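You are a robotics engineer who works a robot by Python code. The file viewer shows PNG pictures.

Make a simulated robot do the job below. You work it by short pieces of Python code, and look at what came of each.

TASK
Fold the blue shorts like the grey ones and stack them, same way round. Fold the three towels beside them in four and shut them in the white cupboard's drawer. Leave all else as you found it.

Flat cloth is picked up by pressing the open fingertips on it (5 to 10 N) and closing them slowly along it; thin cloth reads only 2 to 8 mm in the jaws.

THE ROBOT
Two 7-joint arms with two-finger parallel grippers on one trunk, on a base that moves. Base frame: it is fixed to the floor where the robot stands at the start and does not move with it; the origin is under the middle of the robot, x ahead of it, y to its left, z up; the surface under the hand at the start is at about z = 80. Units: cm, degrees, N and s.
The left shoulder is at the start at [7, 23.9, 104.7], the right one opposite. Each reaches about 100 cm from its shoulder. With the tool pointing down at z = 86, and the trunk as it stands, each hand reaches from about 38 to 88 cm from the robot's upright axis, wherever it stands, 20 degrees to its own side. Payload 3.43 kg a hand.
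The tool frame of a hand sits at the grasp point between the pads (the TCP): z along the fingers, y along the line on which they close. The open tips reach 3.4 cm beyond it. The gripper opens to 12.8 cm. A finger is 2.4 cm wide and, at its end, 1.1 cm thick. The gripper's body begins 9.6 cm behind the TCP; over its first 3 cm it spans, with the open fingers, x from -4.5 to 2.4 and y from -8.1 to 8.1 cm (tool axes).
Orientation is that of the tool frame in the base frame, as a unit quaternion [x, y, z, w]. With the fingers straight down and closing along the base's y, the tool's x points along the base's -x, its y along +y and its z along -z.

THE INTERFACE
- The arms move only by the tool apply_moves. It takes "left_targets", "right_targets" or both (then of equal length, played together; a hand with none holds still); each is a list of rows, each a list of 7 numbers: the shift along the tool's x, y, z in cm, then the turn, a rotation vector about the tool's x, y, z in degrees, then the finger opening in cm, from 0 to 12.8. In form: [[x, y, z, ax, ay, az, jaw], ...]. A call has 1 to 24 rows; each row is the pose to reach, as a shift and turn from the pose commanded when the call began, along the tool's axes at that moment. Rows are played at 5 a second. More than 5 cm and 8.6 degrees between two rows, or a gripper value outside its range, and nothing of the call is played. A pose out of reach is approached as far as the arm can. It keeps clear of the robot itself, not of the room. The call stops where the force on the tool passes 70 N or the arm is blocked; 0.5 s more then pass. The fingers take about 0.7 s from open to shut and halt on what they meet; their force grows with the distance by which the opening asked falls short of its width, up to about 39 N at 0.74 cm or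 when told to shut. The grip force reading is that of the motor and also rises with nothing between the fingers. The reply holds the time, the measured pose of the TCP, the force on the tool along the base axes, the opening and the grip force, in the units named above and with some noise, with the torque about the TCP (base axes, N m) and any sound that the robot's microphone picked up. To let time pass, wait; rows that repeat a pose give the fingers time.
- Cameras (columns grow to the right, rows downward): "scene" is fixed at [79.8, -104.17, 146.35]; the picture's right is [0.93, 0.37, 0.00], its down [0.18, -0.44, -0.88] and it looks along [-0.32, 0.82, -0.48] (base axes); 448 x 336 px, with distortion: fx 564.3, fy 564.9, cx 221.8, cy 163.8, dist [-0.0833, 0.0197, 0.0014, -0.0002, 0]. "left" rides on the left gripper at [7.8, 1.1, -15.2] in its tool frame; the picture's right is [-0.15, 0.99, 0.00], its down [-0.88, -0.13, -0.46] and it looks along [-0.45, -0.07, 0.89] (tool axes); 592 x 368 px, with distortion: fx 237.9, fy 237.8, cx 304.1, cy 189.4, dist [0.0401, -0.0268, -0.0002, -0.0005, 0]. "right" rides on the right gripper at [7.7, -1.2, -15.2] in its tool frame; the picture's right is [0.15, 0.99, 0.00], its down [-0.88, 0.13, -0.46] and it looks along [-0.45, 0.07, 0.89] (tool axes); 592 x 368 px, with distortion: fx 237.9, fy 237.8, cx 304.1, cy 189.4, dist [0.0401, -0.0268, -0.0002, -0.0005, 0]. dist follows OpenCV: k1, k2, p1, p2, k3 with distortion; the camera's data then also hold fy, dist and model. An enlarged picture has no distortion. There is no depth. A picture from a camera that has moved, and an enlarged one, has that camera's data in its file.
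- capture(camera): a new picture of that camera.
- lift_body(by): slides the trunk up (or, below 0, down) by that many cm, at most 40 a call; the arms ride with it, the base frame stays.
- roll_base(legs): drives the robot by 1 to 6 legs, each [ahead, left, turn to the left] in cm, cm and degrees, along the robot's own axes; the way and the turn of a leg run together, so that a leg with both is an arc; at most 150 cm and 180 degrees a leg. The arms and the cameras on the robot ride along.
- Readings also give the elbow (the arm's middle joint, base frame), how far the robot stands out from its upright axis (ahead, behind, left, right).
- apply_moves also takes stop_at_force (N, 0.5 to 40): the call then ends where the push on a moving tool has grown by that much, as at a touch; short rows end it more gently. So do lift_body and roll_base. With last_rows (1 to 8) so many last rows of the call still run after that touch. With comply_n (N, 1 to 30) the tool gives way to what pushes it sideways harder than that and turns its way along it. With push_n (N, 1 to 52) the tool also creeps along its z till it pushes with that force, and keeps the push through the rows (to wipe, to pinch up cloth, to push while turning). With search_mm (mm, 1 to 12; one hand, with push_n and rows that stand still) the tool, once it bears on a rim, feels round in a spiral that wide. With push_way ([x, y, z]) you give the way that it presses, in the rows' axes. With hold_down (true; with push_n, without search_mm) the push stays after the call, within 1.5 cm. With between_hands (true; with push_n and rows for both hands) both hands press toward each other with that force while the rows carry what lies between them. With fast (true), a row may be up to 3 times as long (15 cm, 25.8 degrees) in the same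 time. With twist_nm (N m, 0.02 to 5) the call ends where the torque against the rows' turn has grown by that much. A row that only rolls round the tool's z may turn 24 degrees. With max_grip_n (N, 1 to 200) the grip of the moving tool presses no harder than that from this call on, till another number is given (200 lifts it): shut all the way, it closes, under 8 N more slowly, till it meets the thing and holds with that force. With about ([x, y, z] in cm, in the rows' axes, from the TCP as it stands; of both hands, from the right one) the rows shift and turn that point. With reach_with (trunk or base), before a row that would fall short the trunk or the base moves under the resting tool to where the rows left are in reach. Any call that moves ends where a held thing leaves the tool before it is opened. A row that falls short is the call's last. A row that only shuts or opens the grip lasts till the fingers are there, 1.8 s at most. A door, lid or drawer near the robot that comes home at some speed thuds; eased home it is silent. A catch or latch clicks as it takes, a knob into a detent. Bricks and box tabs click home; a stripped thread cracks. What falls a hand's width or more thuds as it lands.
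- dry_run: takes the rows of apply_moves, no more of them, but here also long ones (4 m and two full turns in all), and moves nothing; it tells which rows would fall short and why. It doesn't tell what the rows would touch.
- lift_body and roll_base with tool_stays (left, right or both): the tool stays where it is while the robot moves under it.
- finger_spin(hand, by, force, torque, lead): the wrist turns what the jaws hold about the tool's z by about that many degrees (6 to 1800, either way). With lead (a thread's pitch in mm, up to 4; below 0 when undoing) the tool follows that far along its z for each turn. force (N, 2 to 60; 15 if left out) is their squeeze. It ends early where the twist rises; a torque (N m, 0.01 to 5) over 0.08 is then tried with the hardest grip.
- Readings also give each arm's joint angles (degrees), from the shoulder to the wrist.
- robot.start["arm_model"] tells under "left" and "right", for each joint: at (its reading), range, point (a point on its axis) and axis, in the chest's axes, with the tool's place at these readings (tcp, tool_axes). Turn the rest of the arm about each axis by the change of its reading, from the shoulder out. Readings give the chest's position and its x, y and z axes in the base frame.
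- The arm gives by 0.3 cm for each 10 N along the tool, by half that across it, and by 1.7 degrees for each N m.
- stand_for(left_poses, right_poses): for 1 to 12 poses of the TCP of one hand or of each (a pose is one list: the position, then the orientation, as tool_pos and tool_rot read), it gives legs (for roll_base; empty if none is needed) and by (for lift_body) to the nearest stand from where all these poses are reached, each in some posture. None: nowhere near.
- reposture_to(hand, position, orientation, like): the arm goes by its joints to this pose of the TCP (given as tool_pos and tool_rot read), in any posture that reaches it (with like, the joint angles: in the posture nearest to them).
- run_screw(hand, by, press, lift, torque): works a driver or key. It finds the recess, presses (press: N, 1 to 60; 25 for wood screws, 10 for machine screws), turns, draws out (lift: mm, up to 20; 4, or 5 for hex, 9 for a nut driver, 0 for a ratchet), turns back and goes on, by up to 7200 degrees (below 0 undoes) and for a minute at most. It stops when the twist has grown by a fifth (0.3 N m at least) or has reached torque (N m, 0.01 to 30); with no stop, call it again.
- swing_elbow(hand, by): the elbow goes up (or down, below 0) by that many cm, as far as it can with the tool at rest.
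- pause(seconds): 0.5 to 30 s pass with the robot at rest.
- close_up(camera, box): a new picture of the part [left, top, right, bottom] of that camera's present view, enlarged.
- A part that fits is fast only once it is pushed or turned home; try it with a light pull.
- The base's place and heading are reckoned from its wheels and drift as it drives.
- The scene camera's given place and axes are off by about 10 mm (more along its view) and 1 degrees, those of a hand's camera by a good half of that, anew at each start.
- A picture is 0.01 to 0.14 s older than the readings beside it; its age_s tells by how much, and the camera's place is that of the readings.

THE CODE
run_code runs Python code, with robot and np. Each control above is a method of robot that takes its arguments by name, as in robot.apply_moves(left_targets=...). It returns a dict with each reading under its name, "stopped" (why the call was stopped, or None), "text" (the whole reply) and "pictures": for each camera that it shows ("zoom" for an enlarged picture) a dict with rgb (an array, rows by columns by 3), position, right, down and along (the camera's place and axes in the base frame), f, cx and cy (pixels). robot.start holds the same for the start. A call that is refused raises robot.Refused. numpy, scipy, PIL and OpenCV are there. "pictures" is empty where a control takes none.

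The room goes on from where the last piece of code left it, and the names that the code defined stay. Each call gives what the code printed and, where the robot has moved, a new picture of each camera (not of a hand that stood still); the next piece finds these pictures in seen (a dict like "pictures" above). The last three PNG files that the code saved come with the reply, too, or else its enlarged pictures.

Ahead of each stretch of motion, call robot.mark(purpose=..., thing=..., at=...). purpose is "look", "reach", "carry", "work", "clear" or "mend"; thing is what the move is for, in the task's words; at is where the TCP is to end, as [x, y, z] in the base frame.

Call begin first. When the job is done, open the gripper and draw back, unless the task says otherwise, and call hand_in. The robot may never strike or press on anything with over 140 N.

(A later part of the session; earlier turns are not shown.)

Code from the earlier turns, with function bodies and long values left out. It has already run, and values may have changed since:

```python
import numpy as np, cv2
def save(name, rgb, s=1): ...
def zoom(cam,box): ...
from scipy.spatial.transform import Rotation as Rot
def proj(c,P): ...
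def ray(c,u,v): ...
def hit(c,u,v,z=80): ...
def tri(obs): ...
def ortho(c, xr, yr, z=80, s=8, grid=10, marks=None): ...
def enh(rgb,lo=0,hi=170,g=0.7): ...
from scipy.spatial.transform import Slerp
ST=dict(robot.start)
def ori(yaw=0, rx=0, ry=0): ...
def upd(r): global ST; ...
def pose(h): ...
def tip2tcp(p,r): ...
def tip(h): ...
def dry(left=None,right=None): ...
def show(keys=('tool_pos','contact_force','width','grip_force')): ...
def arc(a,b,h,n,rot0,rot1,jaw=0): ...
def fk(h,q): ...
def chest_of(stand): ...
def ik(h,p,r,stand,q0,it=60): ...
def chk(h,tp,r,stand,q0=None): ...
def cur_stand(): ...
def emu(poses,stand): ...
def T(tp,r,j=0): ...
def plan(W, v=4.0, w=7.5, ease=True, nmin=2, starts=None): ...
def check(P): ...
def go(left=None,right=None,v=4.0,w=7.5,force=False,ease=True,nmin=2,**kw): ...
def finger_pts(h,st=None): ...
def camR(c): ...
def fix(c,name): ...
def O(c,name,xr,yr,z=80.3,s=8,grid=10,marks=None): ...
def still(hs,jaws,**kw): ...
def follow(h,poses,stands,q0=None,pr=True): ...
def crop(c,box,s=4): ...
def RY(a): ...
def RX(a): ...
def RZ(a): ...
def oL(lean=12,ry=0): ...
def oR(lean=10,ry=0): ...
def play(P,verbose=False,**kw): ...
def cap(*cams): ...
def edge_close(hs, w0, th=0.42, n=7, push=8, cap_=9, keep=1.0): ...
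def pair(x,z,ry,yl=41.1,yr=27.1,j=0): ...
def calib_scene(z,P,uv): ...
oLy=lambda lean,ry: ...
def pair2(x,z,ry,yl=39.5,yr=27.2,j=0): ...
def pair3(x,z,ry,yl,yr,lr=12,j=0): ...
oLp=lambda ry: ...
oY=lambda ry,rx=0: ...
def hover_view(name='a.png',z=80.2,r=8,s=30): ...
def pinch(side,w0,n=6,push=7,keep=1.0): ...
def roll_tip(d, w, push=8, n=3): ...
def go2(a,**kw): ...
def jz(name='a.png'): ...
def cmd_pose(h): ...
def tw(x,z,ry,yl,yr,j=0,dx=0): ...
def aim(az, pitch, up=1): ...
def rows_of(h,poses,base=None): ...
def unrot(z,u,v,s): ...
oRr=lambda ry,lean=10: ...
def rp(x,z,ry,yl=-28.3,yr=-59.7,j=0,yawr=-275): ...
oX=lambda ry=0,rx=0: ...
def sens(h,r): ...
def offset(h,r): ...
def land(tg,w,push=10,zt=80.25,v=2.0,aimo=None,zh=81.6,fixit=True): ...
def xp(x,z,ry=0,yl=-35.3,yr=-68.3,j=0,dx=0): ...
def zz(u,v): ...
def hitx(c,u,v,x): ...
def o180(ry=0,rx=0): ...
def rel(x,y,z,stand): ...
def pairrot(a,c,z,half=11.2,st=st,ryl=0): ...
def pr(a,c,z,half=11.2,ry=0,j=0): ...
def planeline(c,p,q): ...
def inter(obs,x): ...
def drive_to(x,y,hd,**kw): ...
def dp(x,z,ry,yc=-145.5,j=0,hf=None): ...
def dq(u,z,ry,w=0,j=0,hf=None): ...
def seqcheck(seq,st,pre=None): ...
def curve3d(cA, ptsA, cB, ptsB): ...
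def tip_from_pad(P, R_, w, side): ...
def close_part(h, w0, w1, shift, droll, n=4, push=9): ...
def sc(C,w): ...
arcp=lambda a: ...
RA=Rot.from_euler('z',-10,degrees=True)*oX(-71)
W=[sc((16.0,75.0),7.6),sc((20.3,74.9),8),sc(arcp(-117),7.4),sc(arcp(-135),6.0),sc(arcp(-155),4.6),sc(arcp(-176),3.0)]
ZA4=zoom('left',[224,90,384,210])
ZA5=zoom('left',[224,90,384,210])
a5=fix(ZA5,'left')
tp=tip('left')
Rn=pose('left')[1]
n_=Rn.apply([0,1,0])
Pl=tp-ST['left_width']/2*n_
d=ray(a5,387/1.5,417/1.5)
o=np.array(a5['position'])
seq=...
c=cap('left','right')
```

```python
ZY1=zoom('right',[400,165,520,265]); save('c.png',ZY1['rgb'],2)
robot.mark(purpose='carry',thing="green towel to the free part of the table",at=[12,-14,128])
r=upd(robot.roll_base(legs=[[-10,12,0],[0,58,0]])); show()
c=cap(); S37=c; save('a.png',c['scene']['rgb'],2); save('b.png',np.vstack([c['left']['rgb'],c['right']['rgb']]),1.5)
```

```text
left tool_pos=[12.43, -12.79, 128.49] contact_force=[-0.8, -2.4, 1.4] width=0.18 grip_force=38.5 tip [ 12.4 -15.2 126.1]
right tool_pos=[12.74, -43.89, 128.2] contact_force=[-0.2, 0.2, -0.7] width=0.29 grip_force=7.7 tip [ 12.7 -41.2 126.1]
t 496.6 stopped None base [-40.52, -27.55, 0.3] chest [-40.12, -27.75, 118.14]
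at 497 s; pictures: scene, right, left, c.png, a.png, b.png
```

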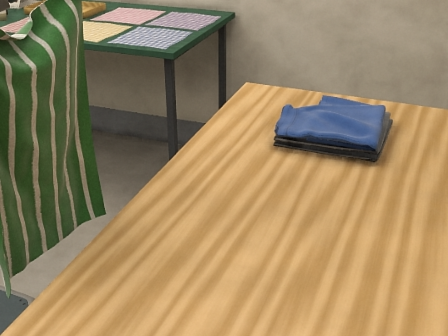

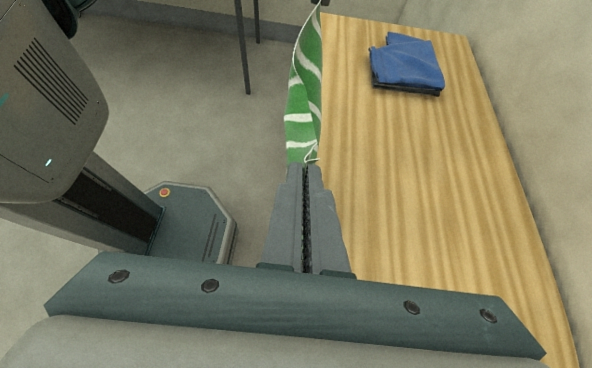

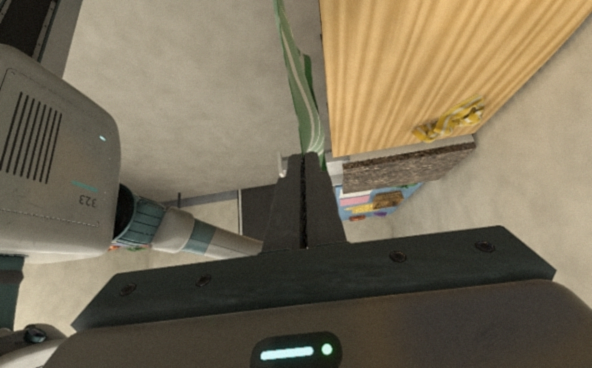

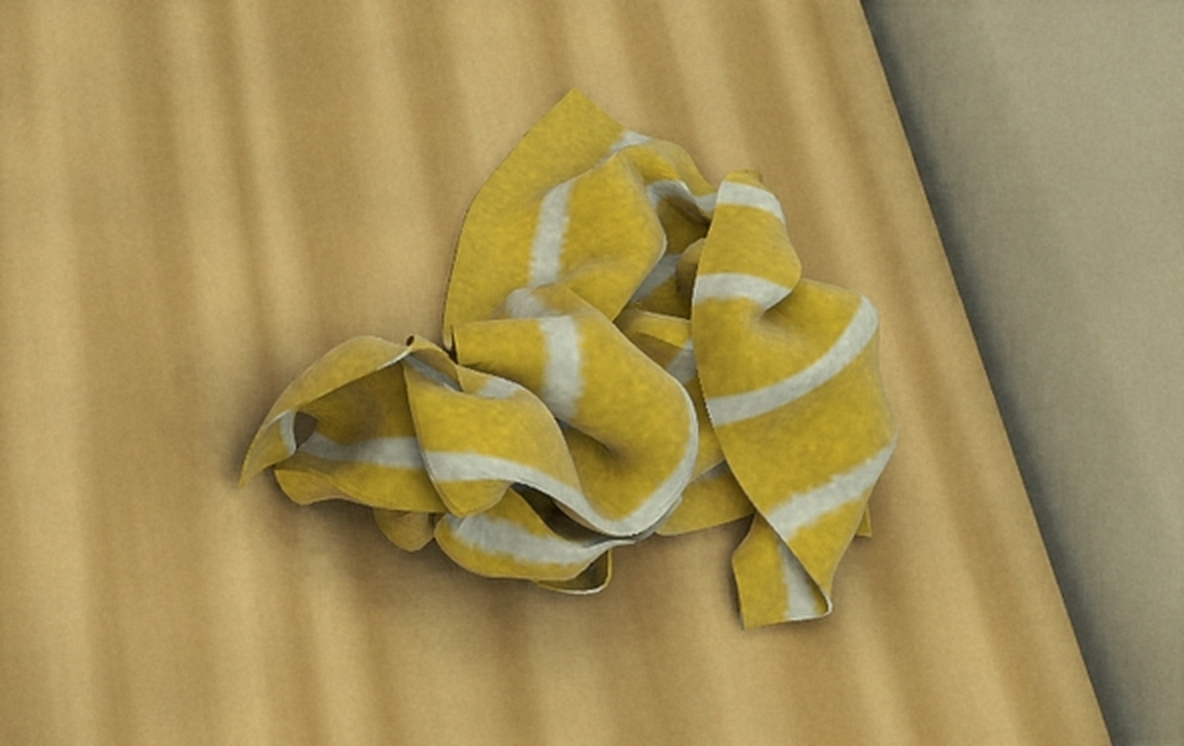

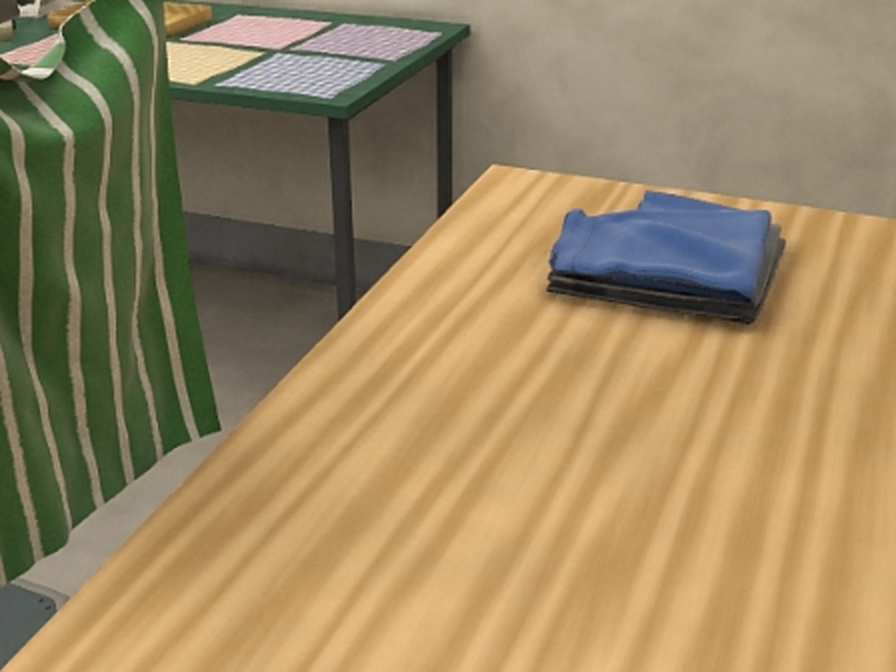

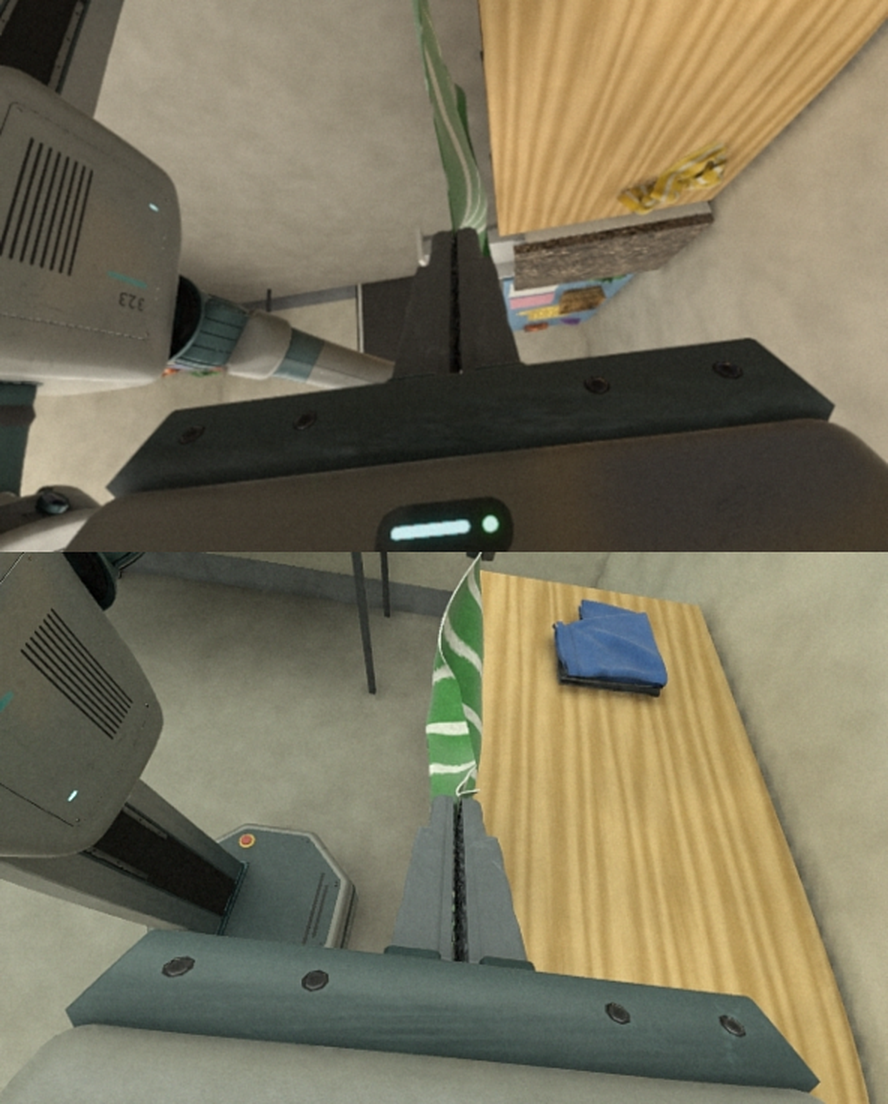

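```python
robot.mark(purpose='work',thing="green towel (spread it taut)",at=[20,-10,104])
RL=ori(-90,-45,0); RR=ori(-90,52,0)
go(left=[([19,-13.5,101],RL,0)],right=[([19,-42,101],RR,0)],v=3.5)
r=go(left=[([19,-8.5,101],RL,0)],v=0.5,ease=False,stop_at_force=3); show()
print(np.linalg.norm(tip('left')-tip('right')))
c=cap(); S38=c; save('a.png',c['scene']['rgb'],2); save('b.png',np.vstack([c['left']['rgb'],c['right']['rgb']]),1.5)
```

```text
["stopped in row 5 (left hand): the force on the tool changed by as much as was asked; the commanded pose now lies on the row's line, as far along as the tool got"]
STOPPED stopped in row 5 (left hand): the force on the tool changed by as much as was asked; the commanded pose now lies on the row's line, as far along as the tool got
left tool_pos=[19.06, -9.91, 103.39] contact_force=[-0.1, -2.9, 1.7] width=0.18 grip_force=38.7 tip [ 19.1 -12.3 101. ]
right tool_pos=[19.07, -44.64, 103.05] contact_force=[-0.3, 0.9, -0.6] width=0.29 grip_force=8.1 tip [ 19.1 -42.  101. ]
t 502.2 stopped stopped in row 5 (left hand): the force on the tool changed by as much as was asked; the commanded pose now lies on the row's line, as far along as the tool got base [-40.52, -27.55, 0.2] chest [-40.06, -27.82, 117.92]
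29.64809815965559
at 503 s; pictures: scene, right, left, a.png, b.png
```

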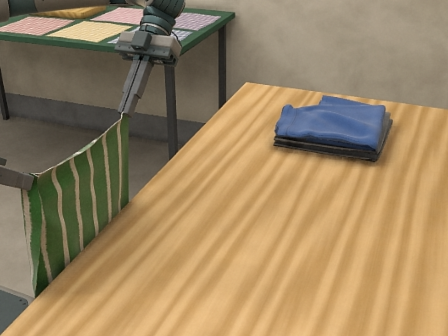

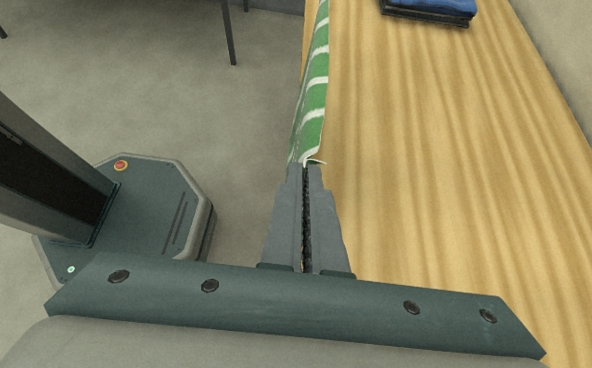

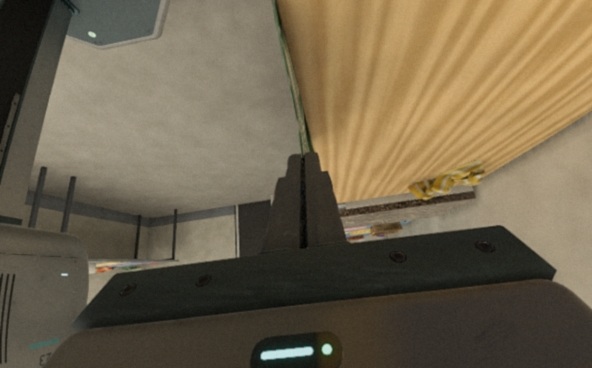

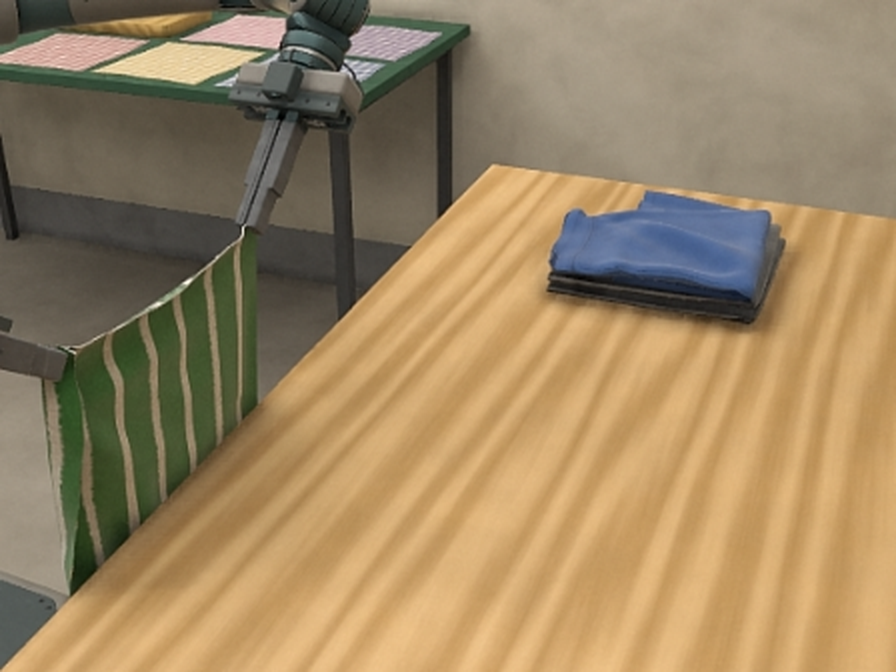

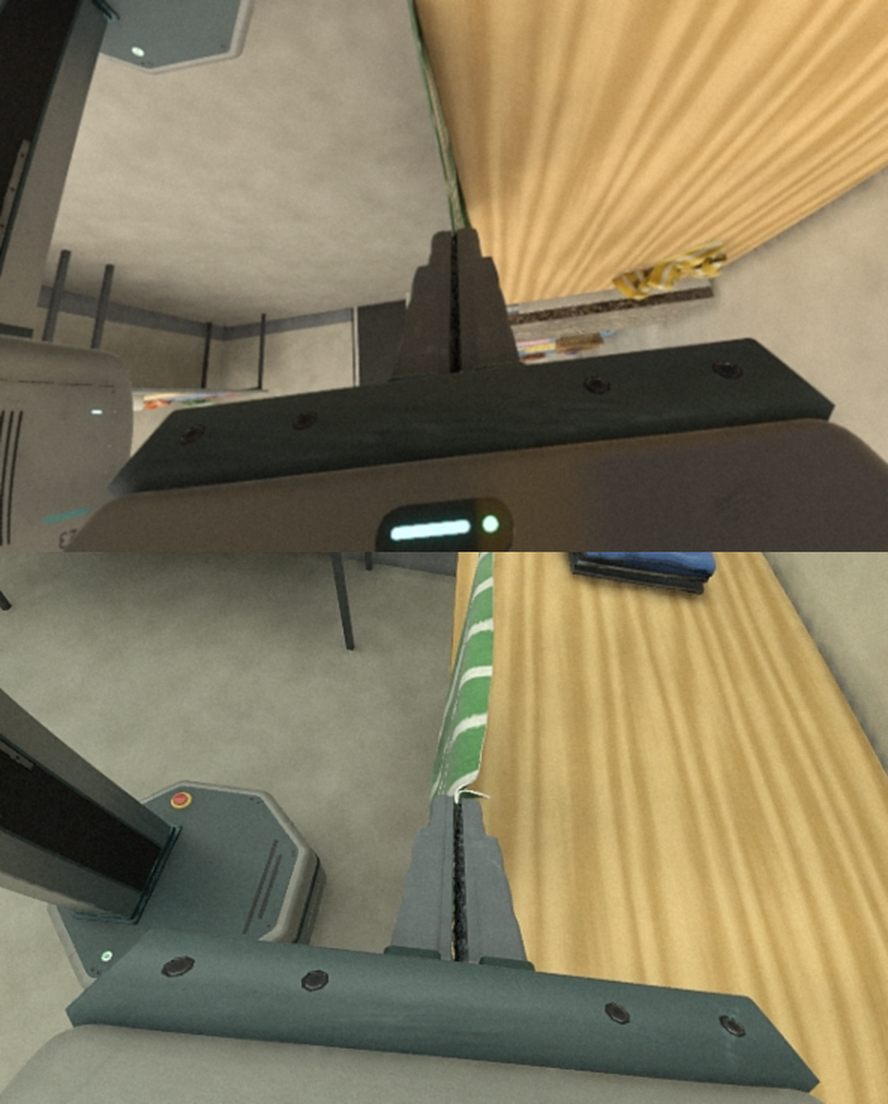

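```python
RR=ori(-180,0,-45)
go(right=[([19,-41.0,101],ori(-115,38,-15),0),([19,-40.8,101],RR,0)],v=2,stop_at_force=6); show()
c=cap(); save('a.png',zoom('scene',[0,90,200,320])['rgb'],2); save('b.png',np.vstack([c['left']['rgb'],c['right']['rgb']]),1.5)
```

```text
left tool_pos=[19.05, -9.78, 103.38] contact_force=[-0.5, -1.9, 1.8] width=0.18 grip_force=39.0 tip [ 19.1 -12.2 101. ]
right tool_pos=[16.45, -40.71, 103.49] contact_force=[-1.0, -0.7, -0.1] width=0.29 grip_force=8.2 tip [ 18.9 -40.7 101.1]
t 506.7 stopped None base [-40.52, -27.55, 0.2] chest [-40.08, -27.7, 117.98]
at 507 s; pictures: scene, right, a.png, b.png
```

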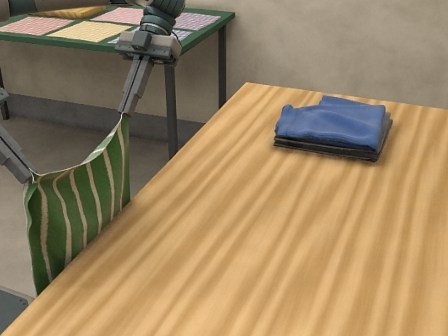

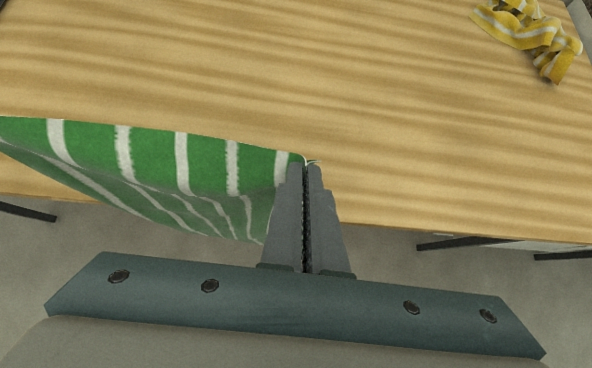

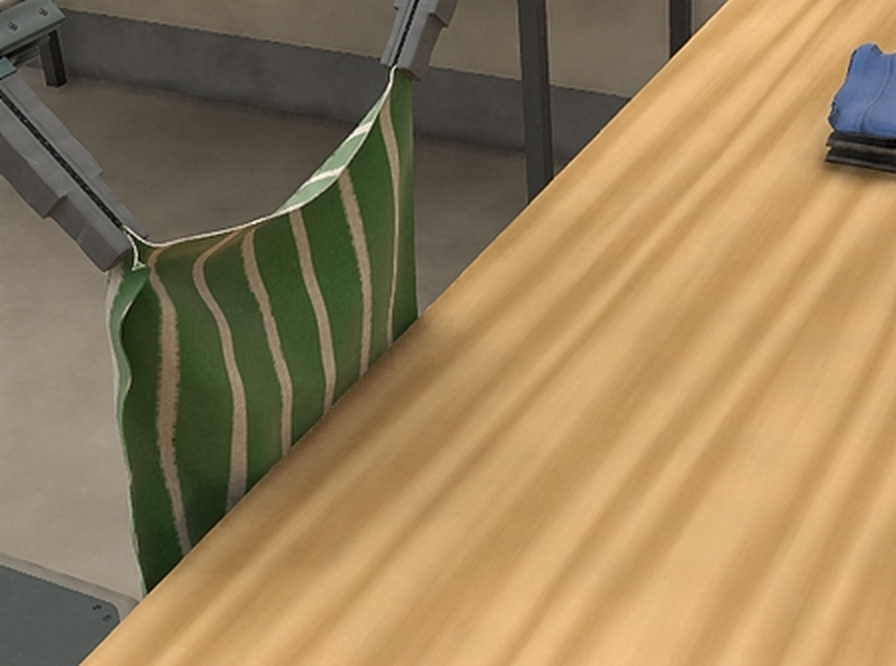

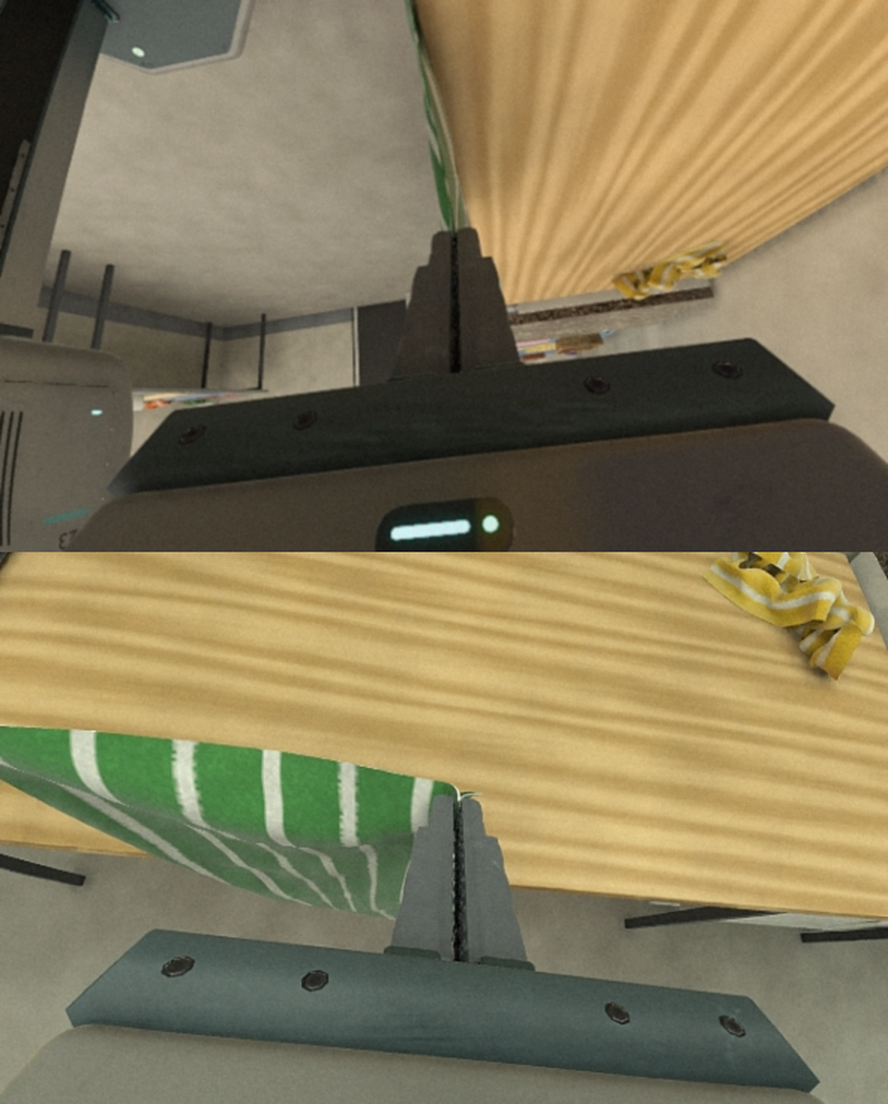

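```python
robot.mark(purpose='work',thing="green towel (draw it flat onto the table)",at=[66,-12,90])
r=go(right=[([19,-43.5,101],RR,0)],v=0.5,ease=False,stop_at_force=3); show()
yl,yr=tip('left')[1],tip('right')[1]+0.15; print(yl-yr)
go(left=[([25,yl,95],ori(-90,-45,6),0),([33,yl,87],ori(-90,-45,14),0)],right=[([25,yr,95],ori(-180,0,-35),0),([33,yr,87],ori(-180,0,-15),0)],v=2.5); show()
c=cap(); save('a.png',zoom('scene',[0,130,240,336])['rgb'],2); save('b.png',np.vstack([c['left']['rgb'],c['right']['rgb']]),1.5)
```

```text
["stopped in row 5 (right hand): the force on the tool changed by as much as was asked; the commanded pose now lies on the row's line, as far along as the tool got"]
STOPPED stopped in row 5 (right hand): the force on the tool changed by as much as was asked; the commanded pose now lies on the row's line, as far along as the tool got
left tool_pos=[19.08, -9.86, 103.35] contact_force=[-0.4, -3.3, 1.5] width=0.18 grip_force=38.6 tip [ 19.1 -12.3 100.9]
right tool_pos=[16.63, -41.98, 103.45] contact_force=[-1.1, 1.3, -0.2] width=0.29 grip_force=8.2 tip [ 19. -42. 101.]
t 508.4 stopped stopped in row 5 (right hand): the force on the tool changed by as much as was asked; the commanded pose now lies on the row's line, as far along as the tool got base [-40.52, -27.55, 0.2] chest [-40.08, -27.7, 118.0]
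29.540370660321067
left tool_pos=[33.79, -10.03, 89.31] contact_force=[-1.0, -3.2, 1.2] width=0.18 grip_force=38.9 tip [ 33.1 -12.4  87. ]
right tool_pos=[31.99, -42.01, 90.23] contact_force=[-1.3, 1.2, 0.0] width=0.29 grip_force=8.3 tip [ 32.9 -42.   86.9]
t 511.2 stopped None base [-40.52, -27.55, 0.3] chest [-39.96, -27.75, 117.99]
at 512 s; pictures: scene, right, left, a.png, b.png
```

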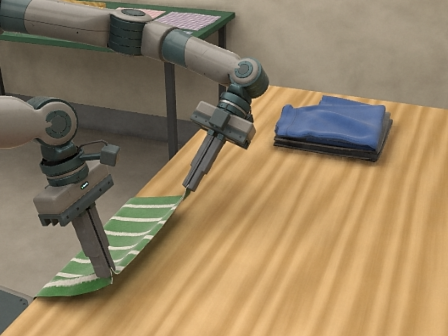

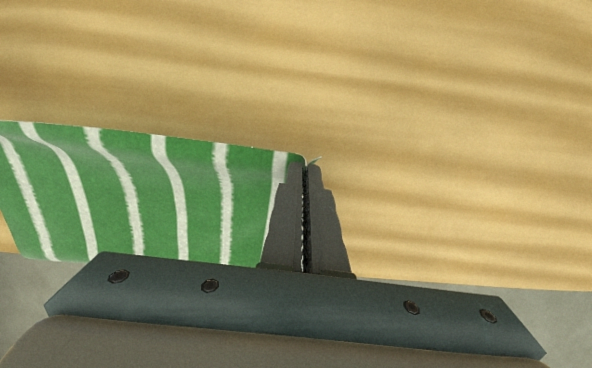

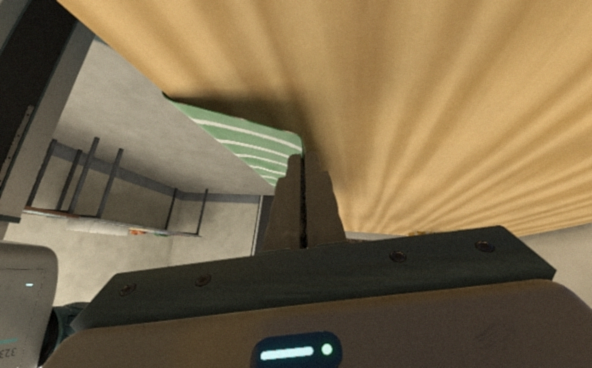

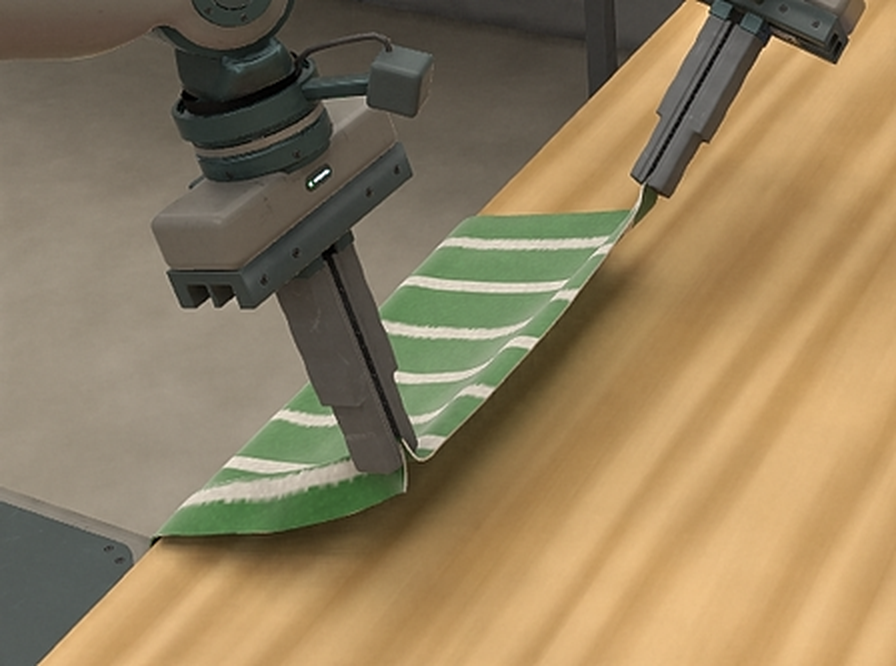

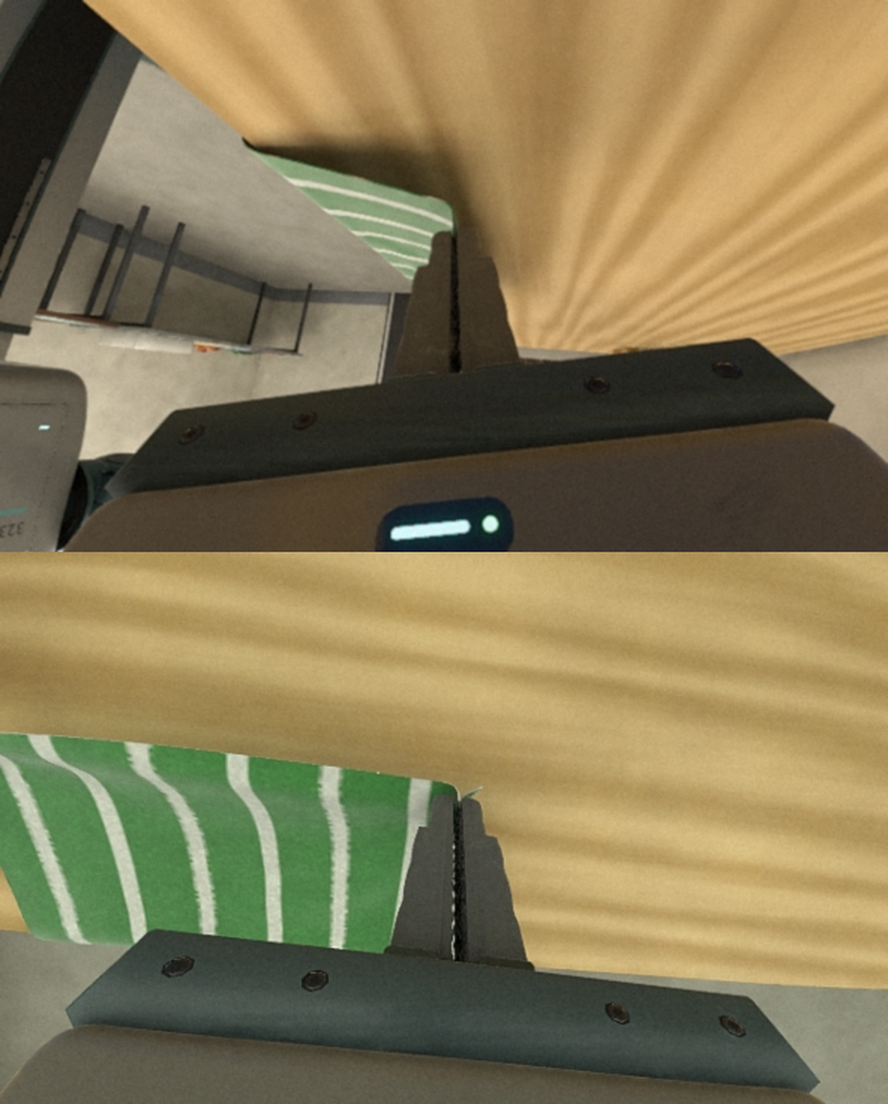

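```python
s37=fix(S37['scene'],'scene'); print('bottom corner',hitx(s37,220/2,430/2,12.5))
robot.mark(purpose='work',thing="green towel (draw it flat onto the table)",at=[75,-12,90])
r=upd(robot.roll_base(legs=[[42,0,0]])); show()
c=cap(); S39=c; save('a.png',c['scene']['rgb'],2); save('b.png',O(c['scene'],'scene',(15,90),(-55,0),z=80.2,s=11,grid=5))
```

```text
bottom corner [ 12.5        -10.03320693  72.19862148]
left tool_pos=[75.4, -9.31, 89.48] contact_force=[0.0, -3.5, 1.1] width=0.18 grip_force=39.2 tip [ 74.7 -11.7  87.2]
right tool_pos=[73.77, -41.34, 90.33] contact_force=[-1.3, 1.6, -0.3] width=0.29 grip_force=8.1 tip [ 74.7 -41.3  87.1]
t 515.2 stopped None base [1.33, -27.59, 0.4] chest [1.76, -27.42, 118.0]
at 515 s; pictures: scene, right, left, a.png, b.png
```

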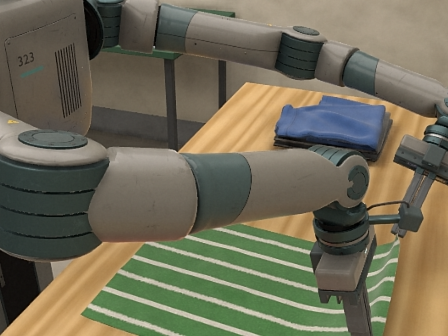

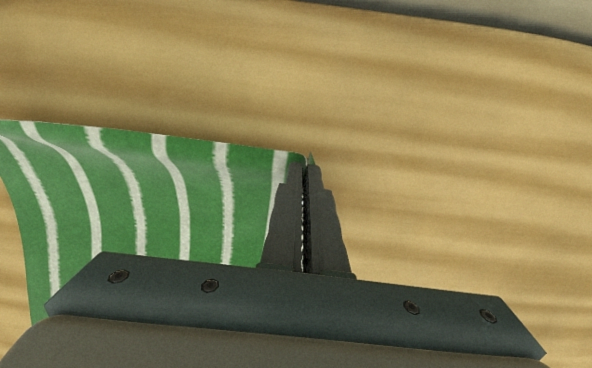

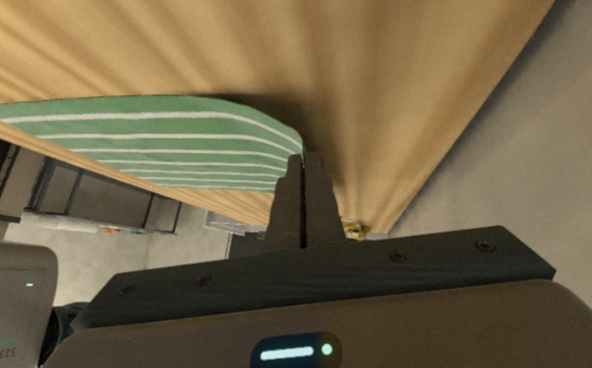

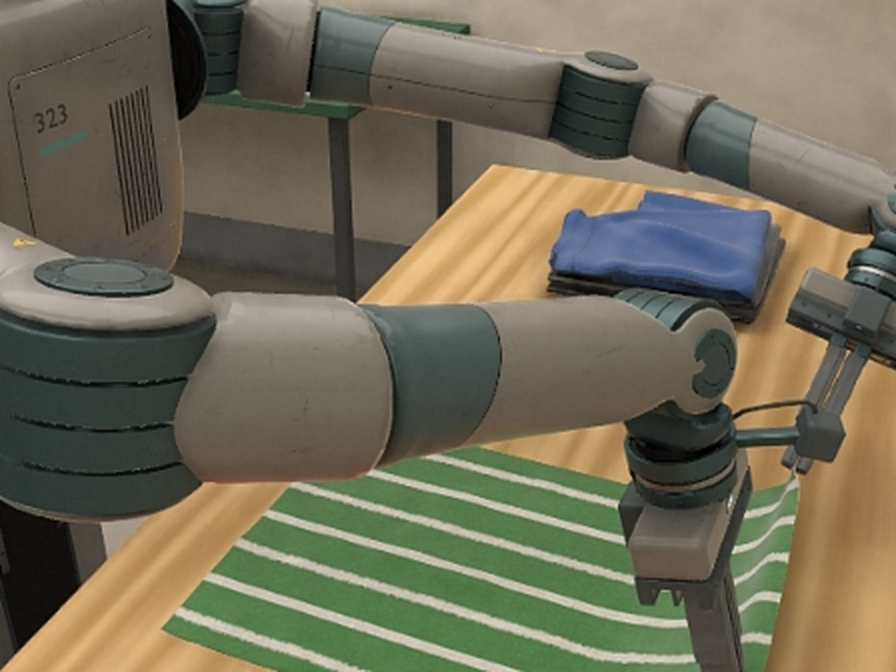

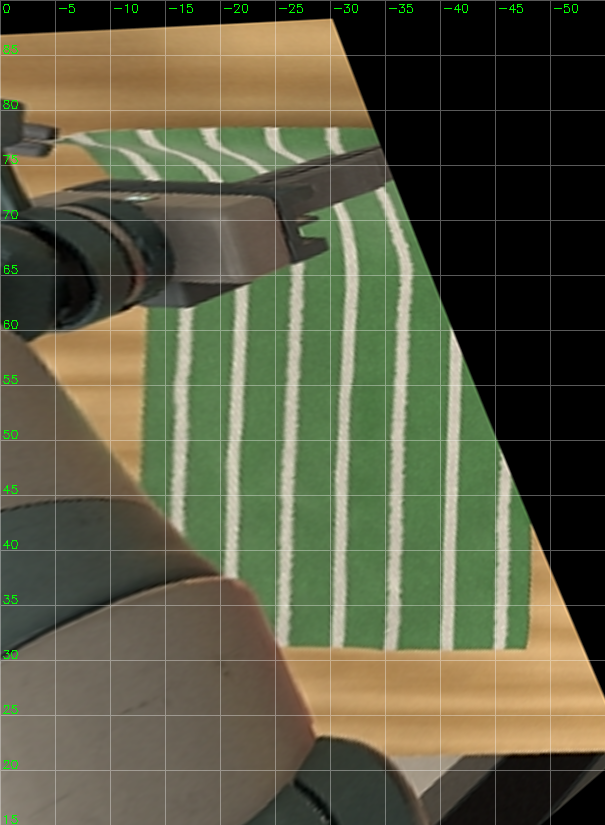

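```python
R_=fix(S39['right'],'right'); L_=fix(S39['left'],'left')
print(hit(R_,420,12,80.05),hit(R_,590,45,80.05),hit(L_,553,2,80.05),hit(L_,390,230,80.05))
print('tail',hit(L_,135,187,80.2))
yl,yr=tip('left')[1],tip('right')[1]
for ry in(10,5,0):
    P=plan({'left':[([79,yl,81.8],ori(-90,-45,ry),0)],'right':[([79,yr,81],ori(-180,0,-12),0)]}); print(ry,check(P))
```

```text
[ 91.61762536 -50.72893859  80.05      ] [ 92.18733811 -70.00743586  80.05      ] [88.89358959 -4.72817368 80.05      ] [ 93.26101619 -95.40026726  80.05      ]
tail [ 17.64599108 -48.44448444  80.2       ]
DRY: left hand would fall short: row 3, 4 (row 3: the arm is stretched; short by 0.8 cm and 0.0 degrees; the last pose is in reach with the trunk moved by -5.0 cm; with reach_with the robot looks for a place from which the rows are in reach) of 4
10 False
5 True
0 True
at 515 s; pictures: scene
```

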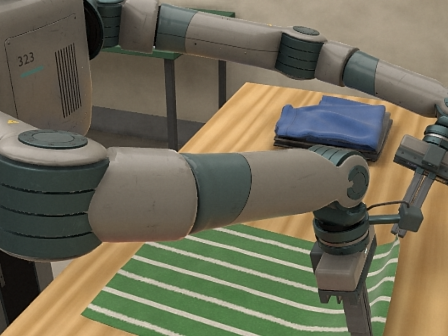

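```python
RLe=ori(0,-45,0)
Lw=[([77.2,yl-0.3,84.8],Slerp([0,1],Rot.concatenate([pose('left')[1],RLe]))(0.6),0),([79.3,yl-0.5,81.7],RLe,0)]
Rw=[([77.4,yr,84.3],ori(-180,0,-14),0),([79.8,yr,80.9],ori(-180,0,-12),0)]
go(left=Lw,right=Rw,v=2,stop_at_force=7); show()
c=cap(); save('a.png',np.vstack([c['left']['rgb'],c['right']['rgb']]),1.7); save('b.png',zoom('scene',[280,180,448,336])['rgb'],1.5)
```

```text
left tool_pos=[79.34, -9.92, 84.04] contact_force=[-0.2, -2.8, 2.2] width=0.18 grip_force=38.7 tip [ 79.3 -12.3  81.6]
right tool_pos=[79.14, -41.35, 84.21] contact_force=[-1.9, 0.8, 2.1] width=0.29 grip_force=7.9 tip [ 79.9 -41.4  80.9]
t 520.0 stopped None base [1.34, -27.59, 0.4] chest [1.86, -27.4, 117.97]
at 520 s; pictures: scene, right, left, a.png, b.png
```

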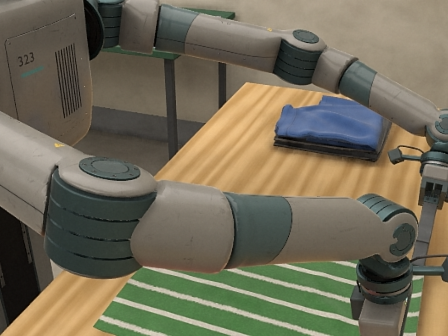

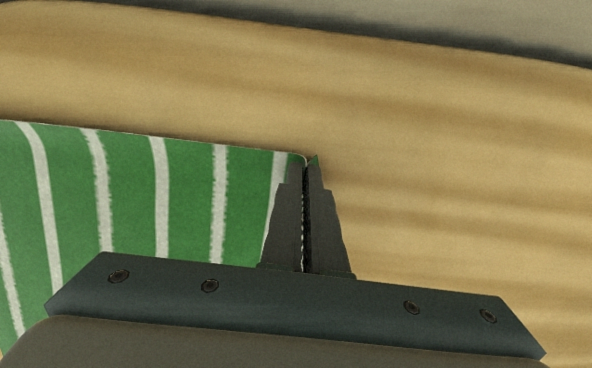

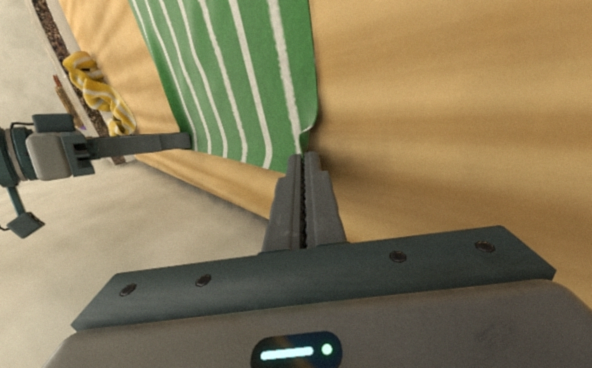

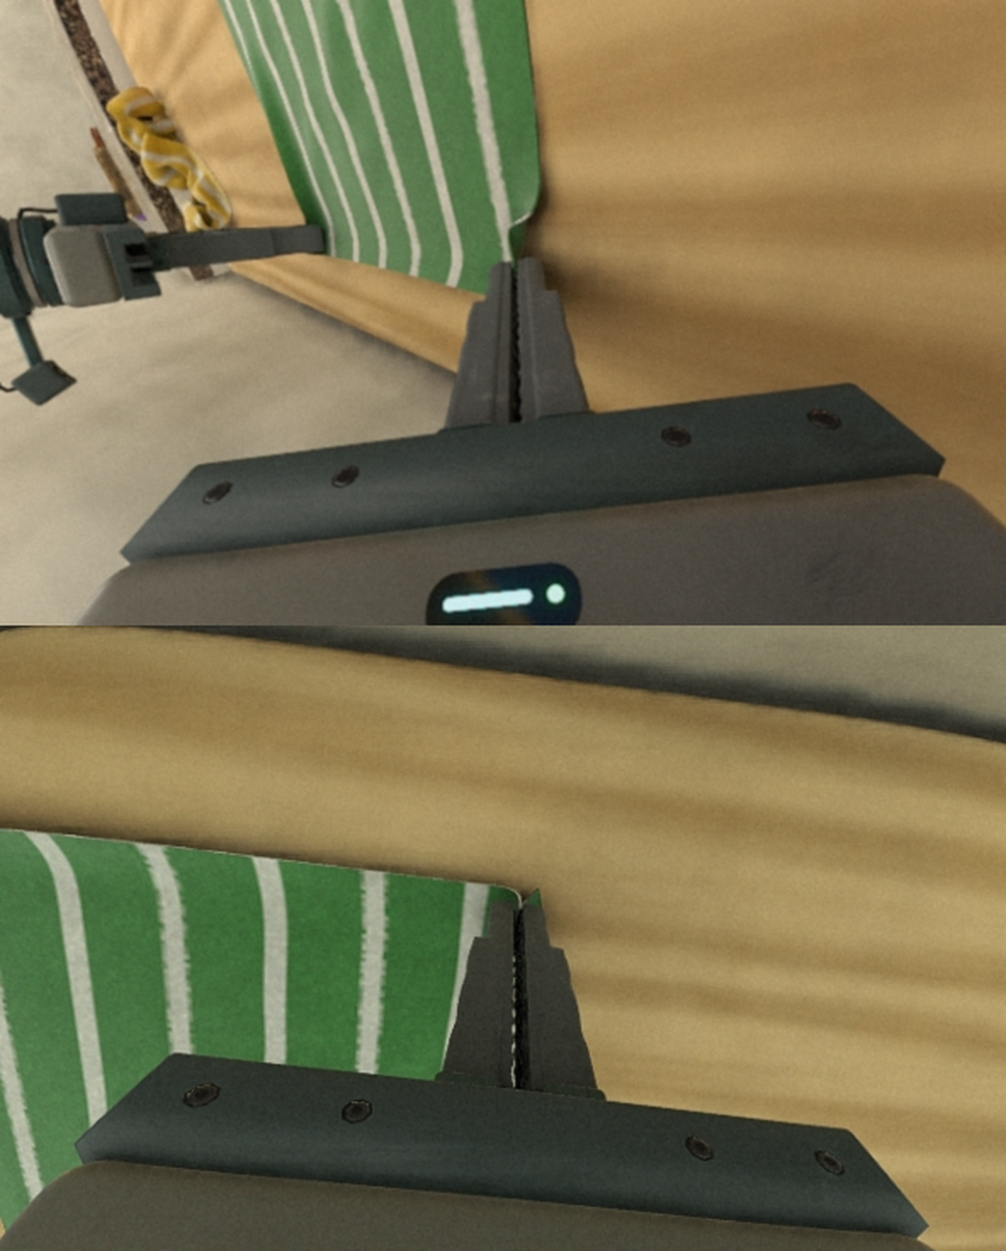

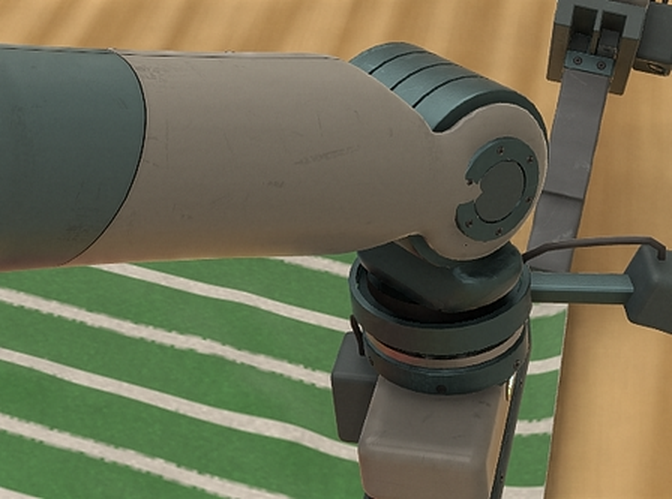

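```python
robot.mark(purpose='clear',thing="green towel",at=[58,-12,95])
tr_=tip('right'); Rr=pose('right')[1]
go(right=[([tr_[0],tr_[1]-0.6,80.62],Rr,1.5),([tr_[0],tr_[1]-2.4,80.6],Rr,5.2)],v=0.55,ease=False); show()
tl_=tip('left')
go(left=[(tl_+[0,-0.4,0.6],RLe,2.2),(tl_+[0,2.2,0.9],RLe,2.6)],right=[(tip('right')+[0,0,0.6],Rr,5.3),(tip('right')+[0,0,2.5],Rr,5.4)],v=1.0)
go(left=[([76,-7,87],ori(-15,-35),4),([60,-13,95],oX(),5.5)],right=[([76,-44,88],ori(-165,0,-10),5.5),([60,-45,95],oX(),5.5)],v=3.5); show()
c=cap(); S40=c
save('a.png',np.hstack([O(c['left'],'left',(25,88),(-55,-5),z=80.2,s=11,grid=5),O(c['right'],'right',(25,88),(-55,-5),z=80.2,s=11,grid=5)]))
save('b.png',np.vstack([c['left']['rgb'],c['right']['rgb']]),1.7)
```

```text
left tool_pos=[79.32, -9.96, 84.01] contact_force=[-1.0, -2.5, 2.2] width=0.18 grip_force=39.3 tip [ 79.3 -12.4  81.6]
right tool_pos=[79.17, -43.74, 83.82] contact_force=[-0.8, 0.9, 0.3] width=5.17 grip_force=0.1 tip [ 79.9 -43.7  80.5]
t 521.5 stopped None base [1.34, -27.59, 0.4] chest [1.89, -27.43, 117.96]
left tool_pos=[59.92, -13.14, 98.34] contact_force=[0.4, -0.2, 0.9] width=5.56 grip_force=0.0 tip [ 59.9 -13.1  94.9]
right tool_pos=[59.92, -45.06, 98.37] contact_force=[-0.6, 0.4, -0.3] width=5.49 grip_force=0.1 tip [ 59.9 -45.1  95. ]
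t 526.5 stopped None base [1.34, -27.58, 0.4] chest [1.8, -27.48, 117.95]
at 526 s; pictures: scene, right, left, a.png, b.png
```

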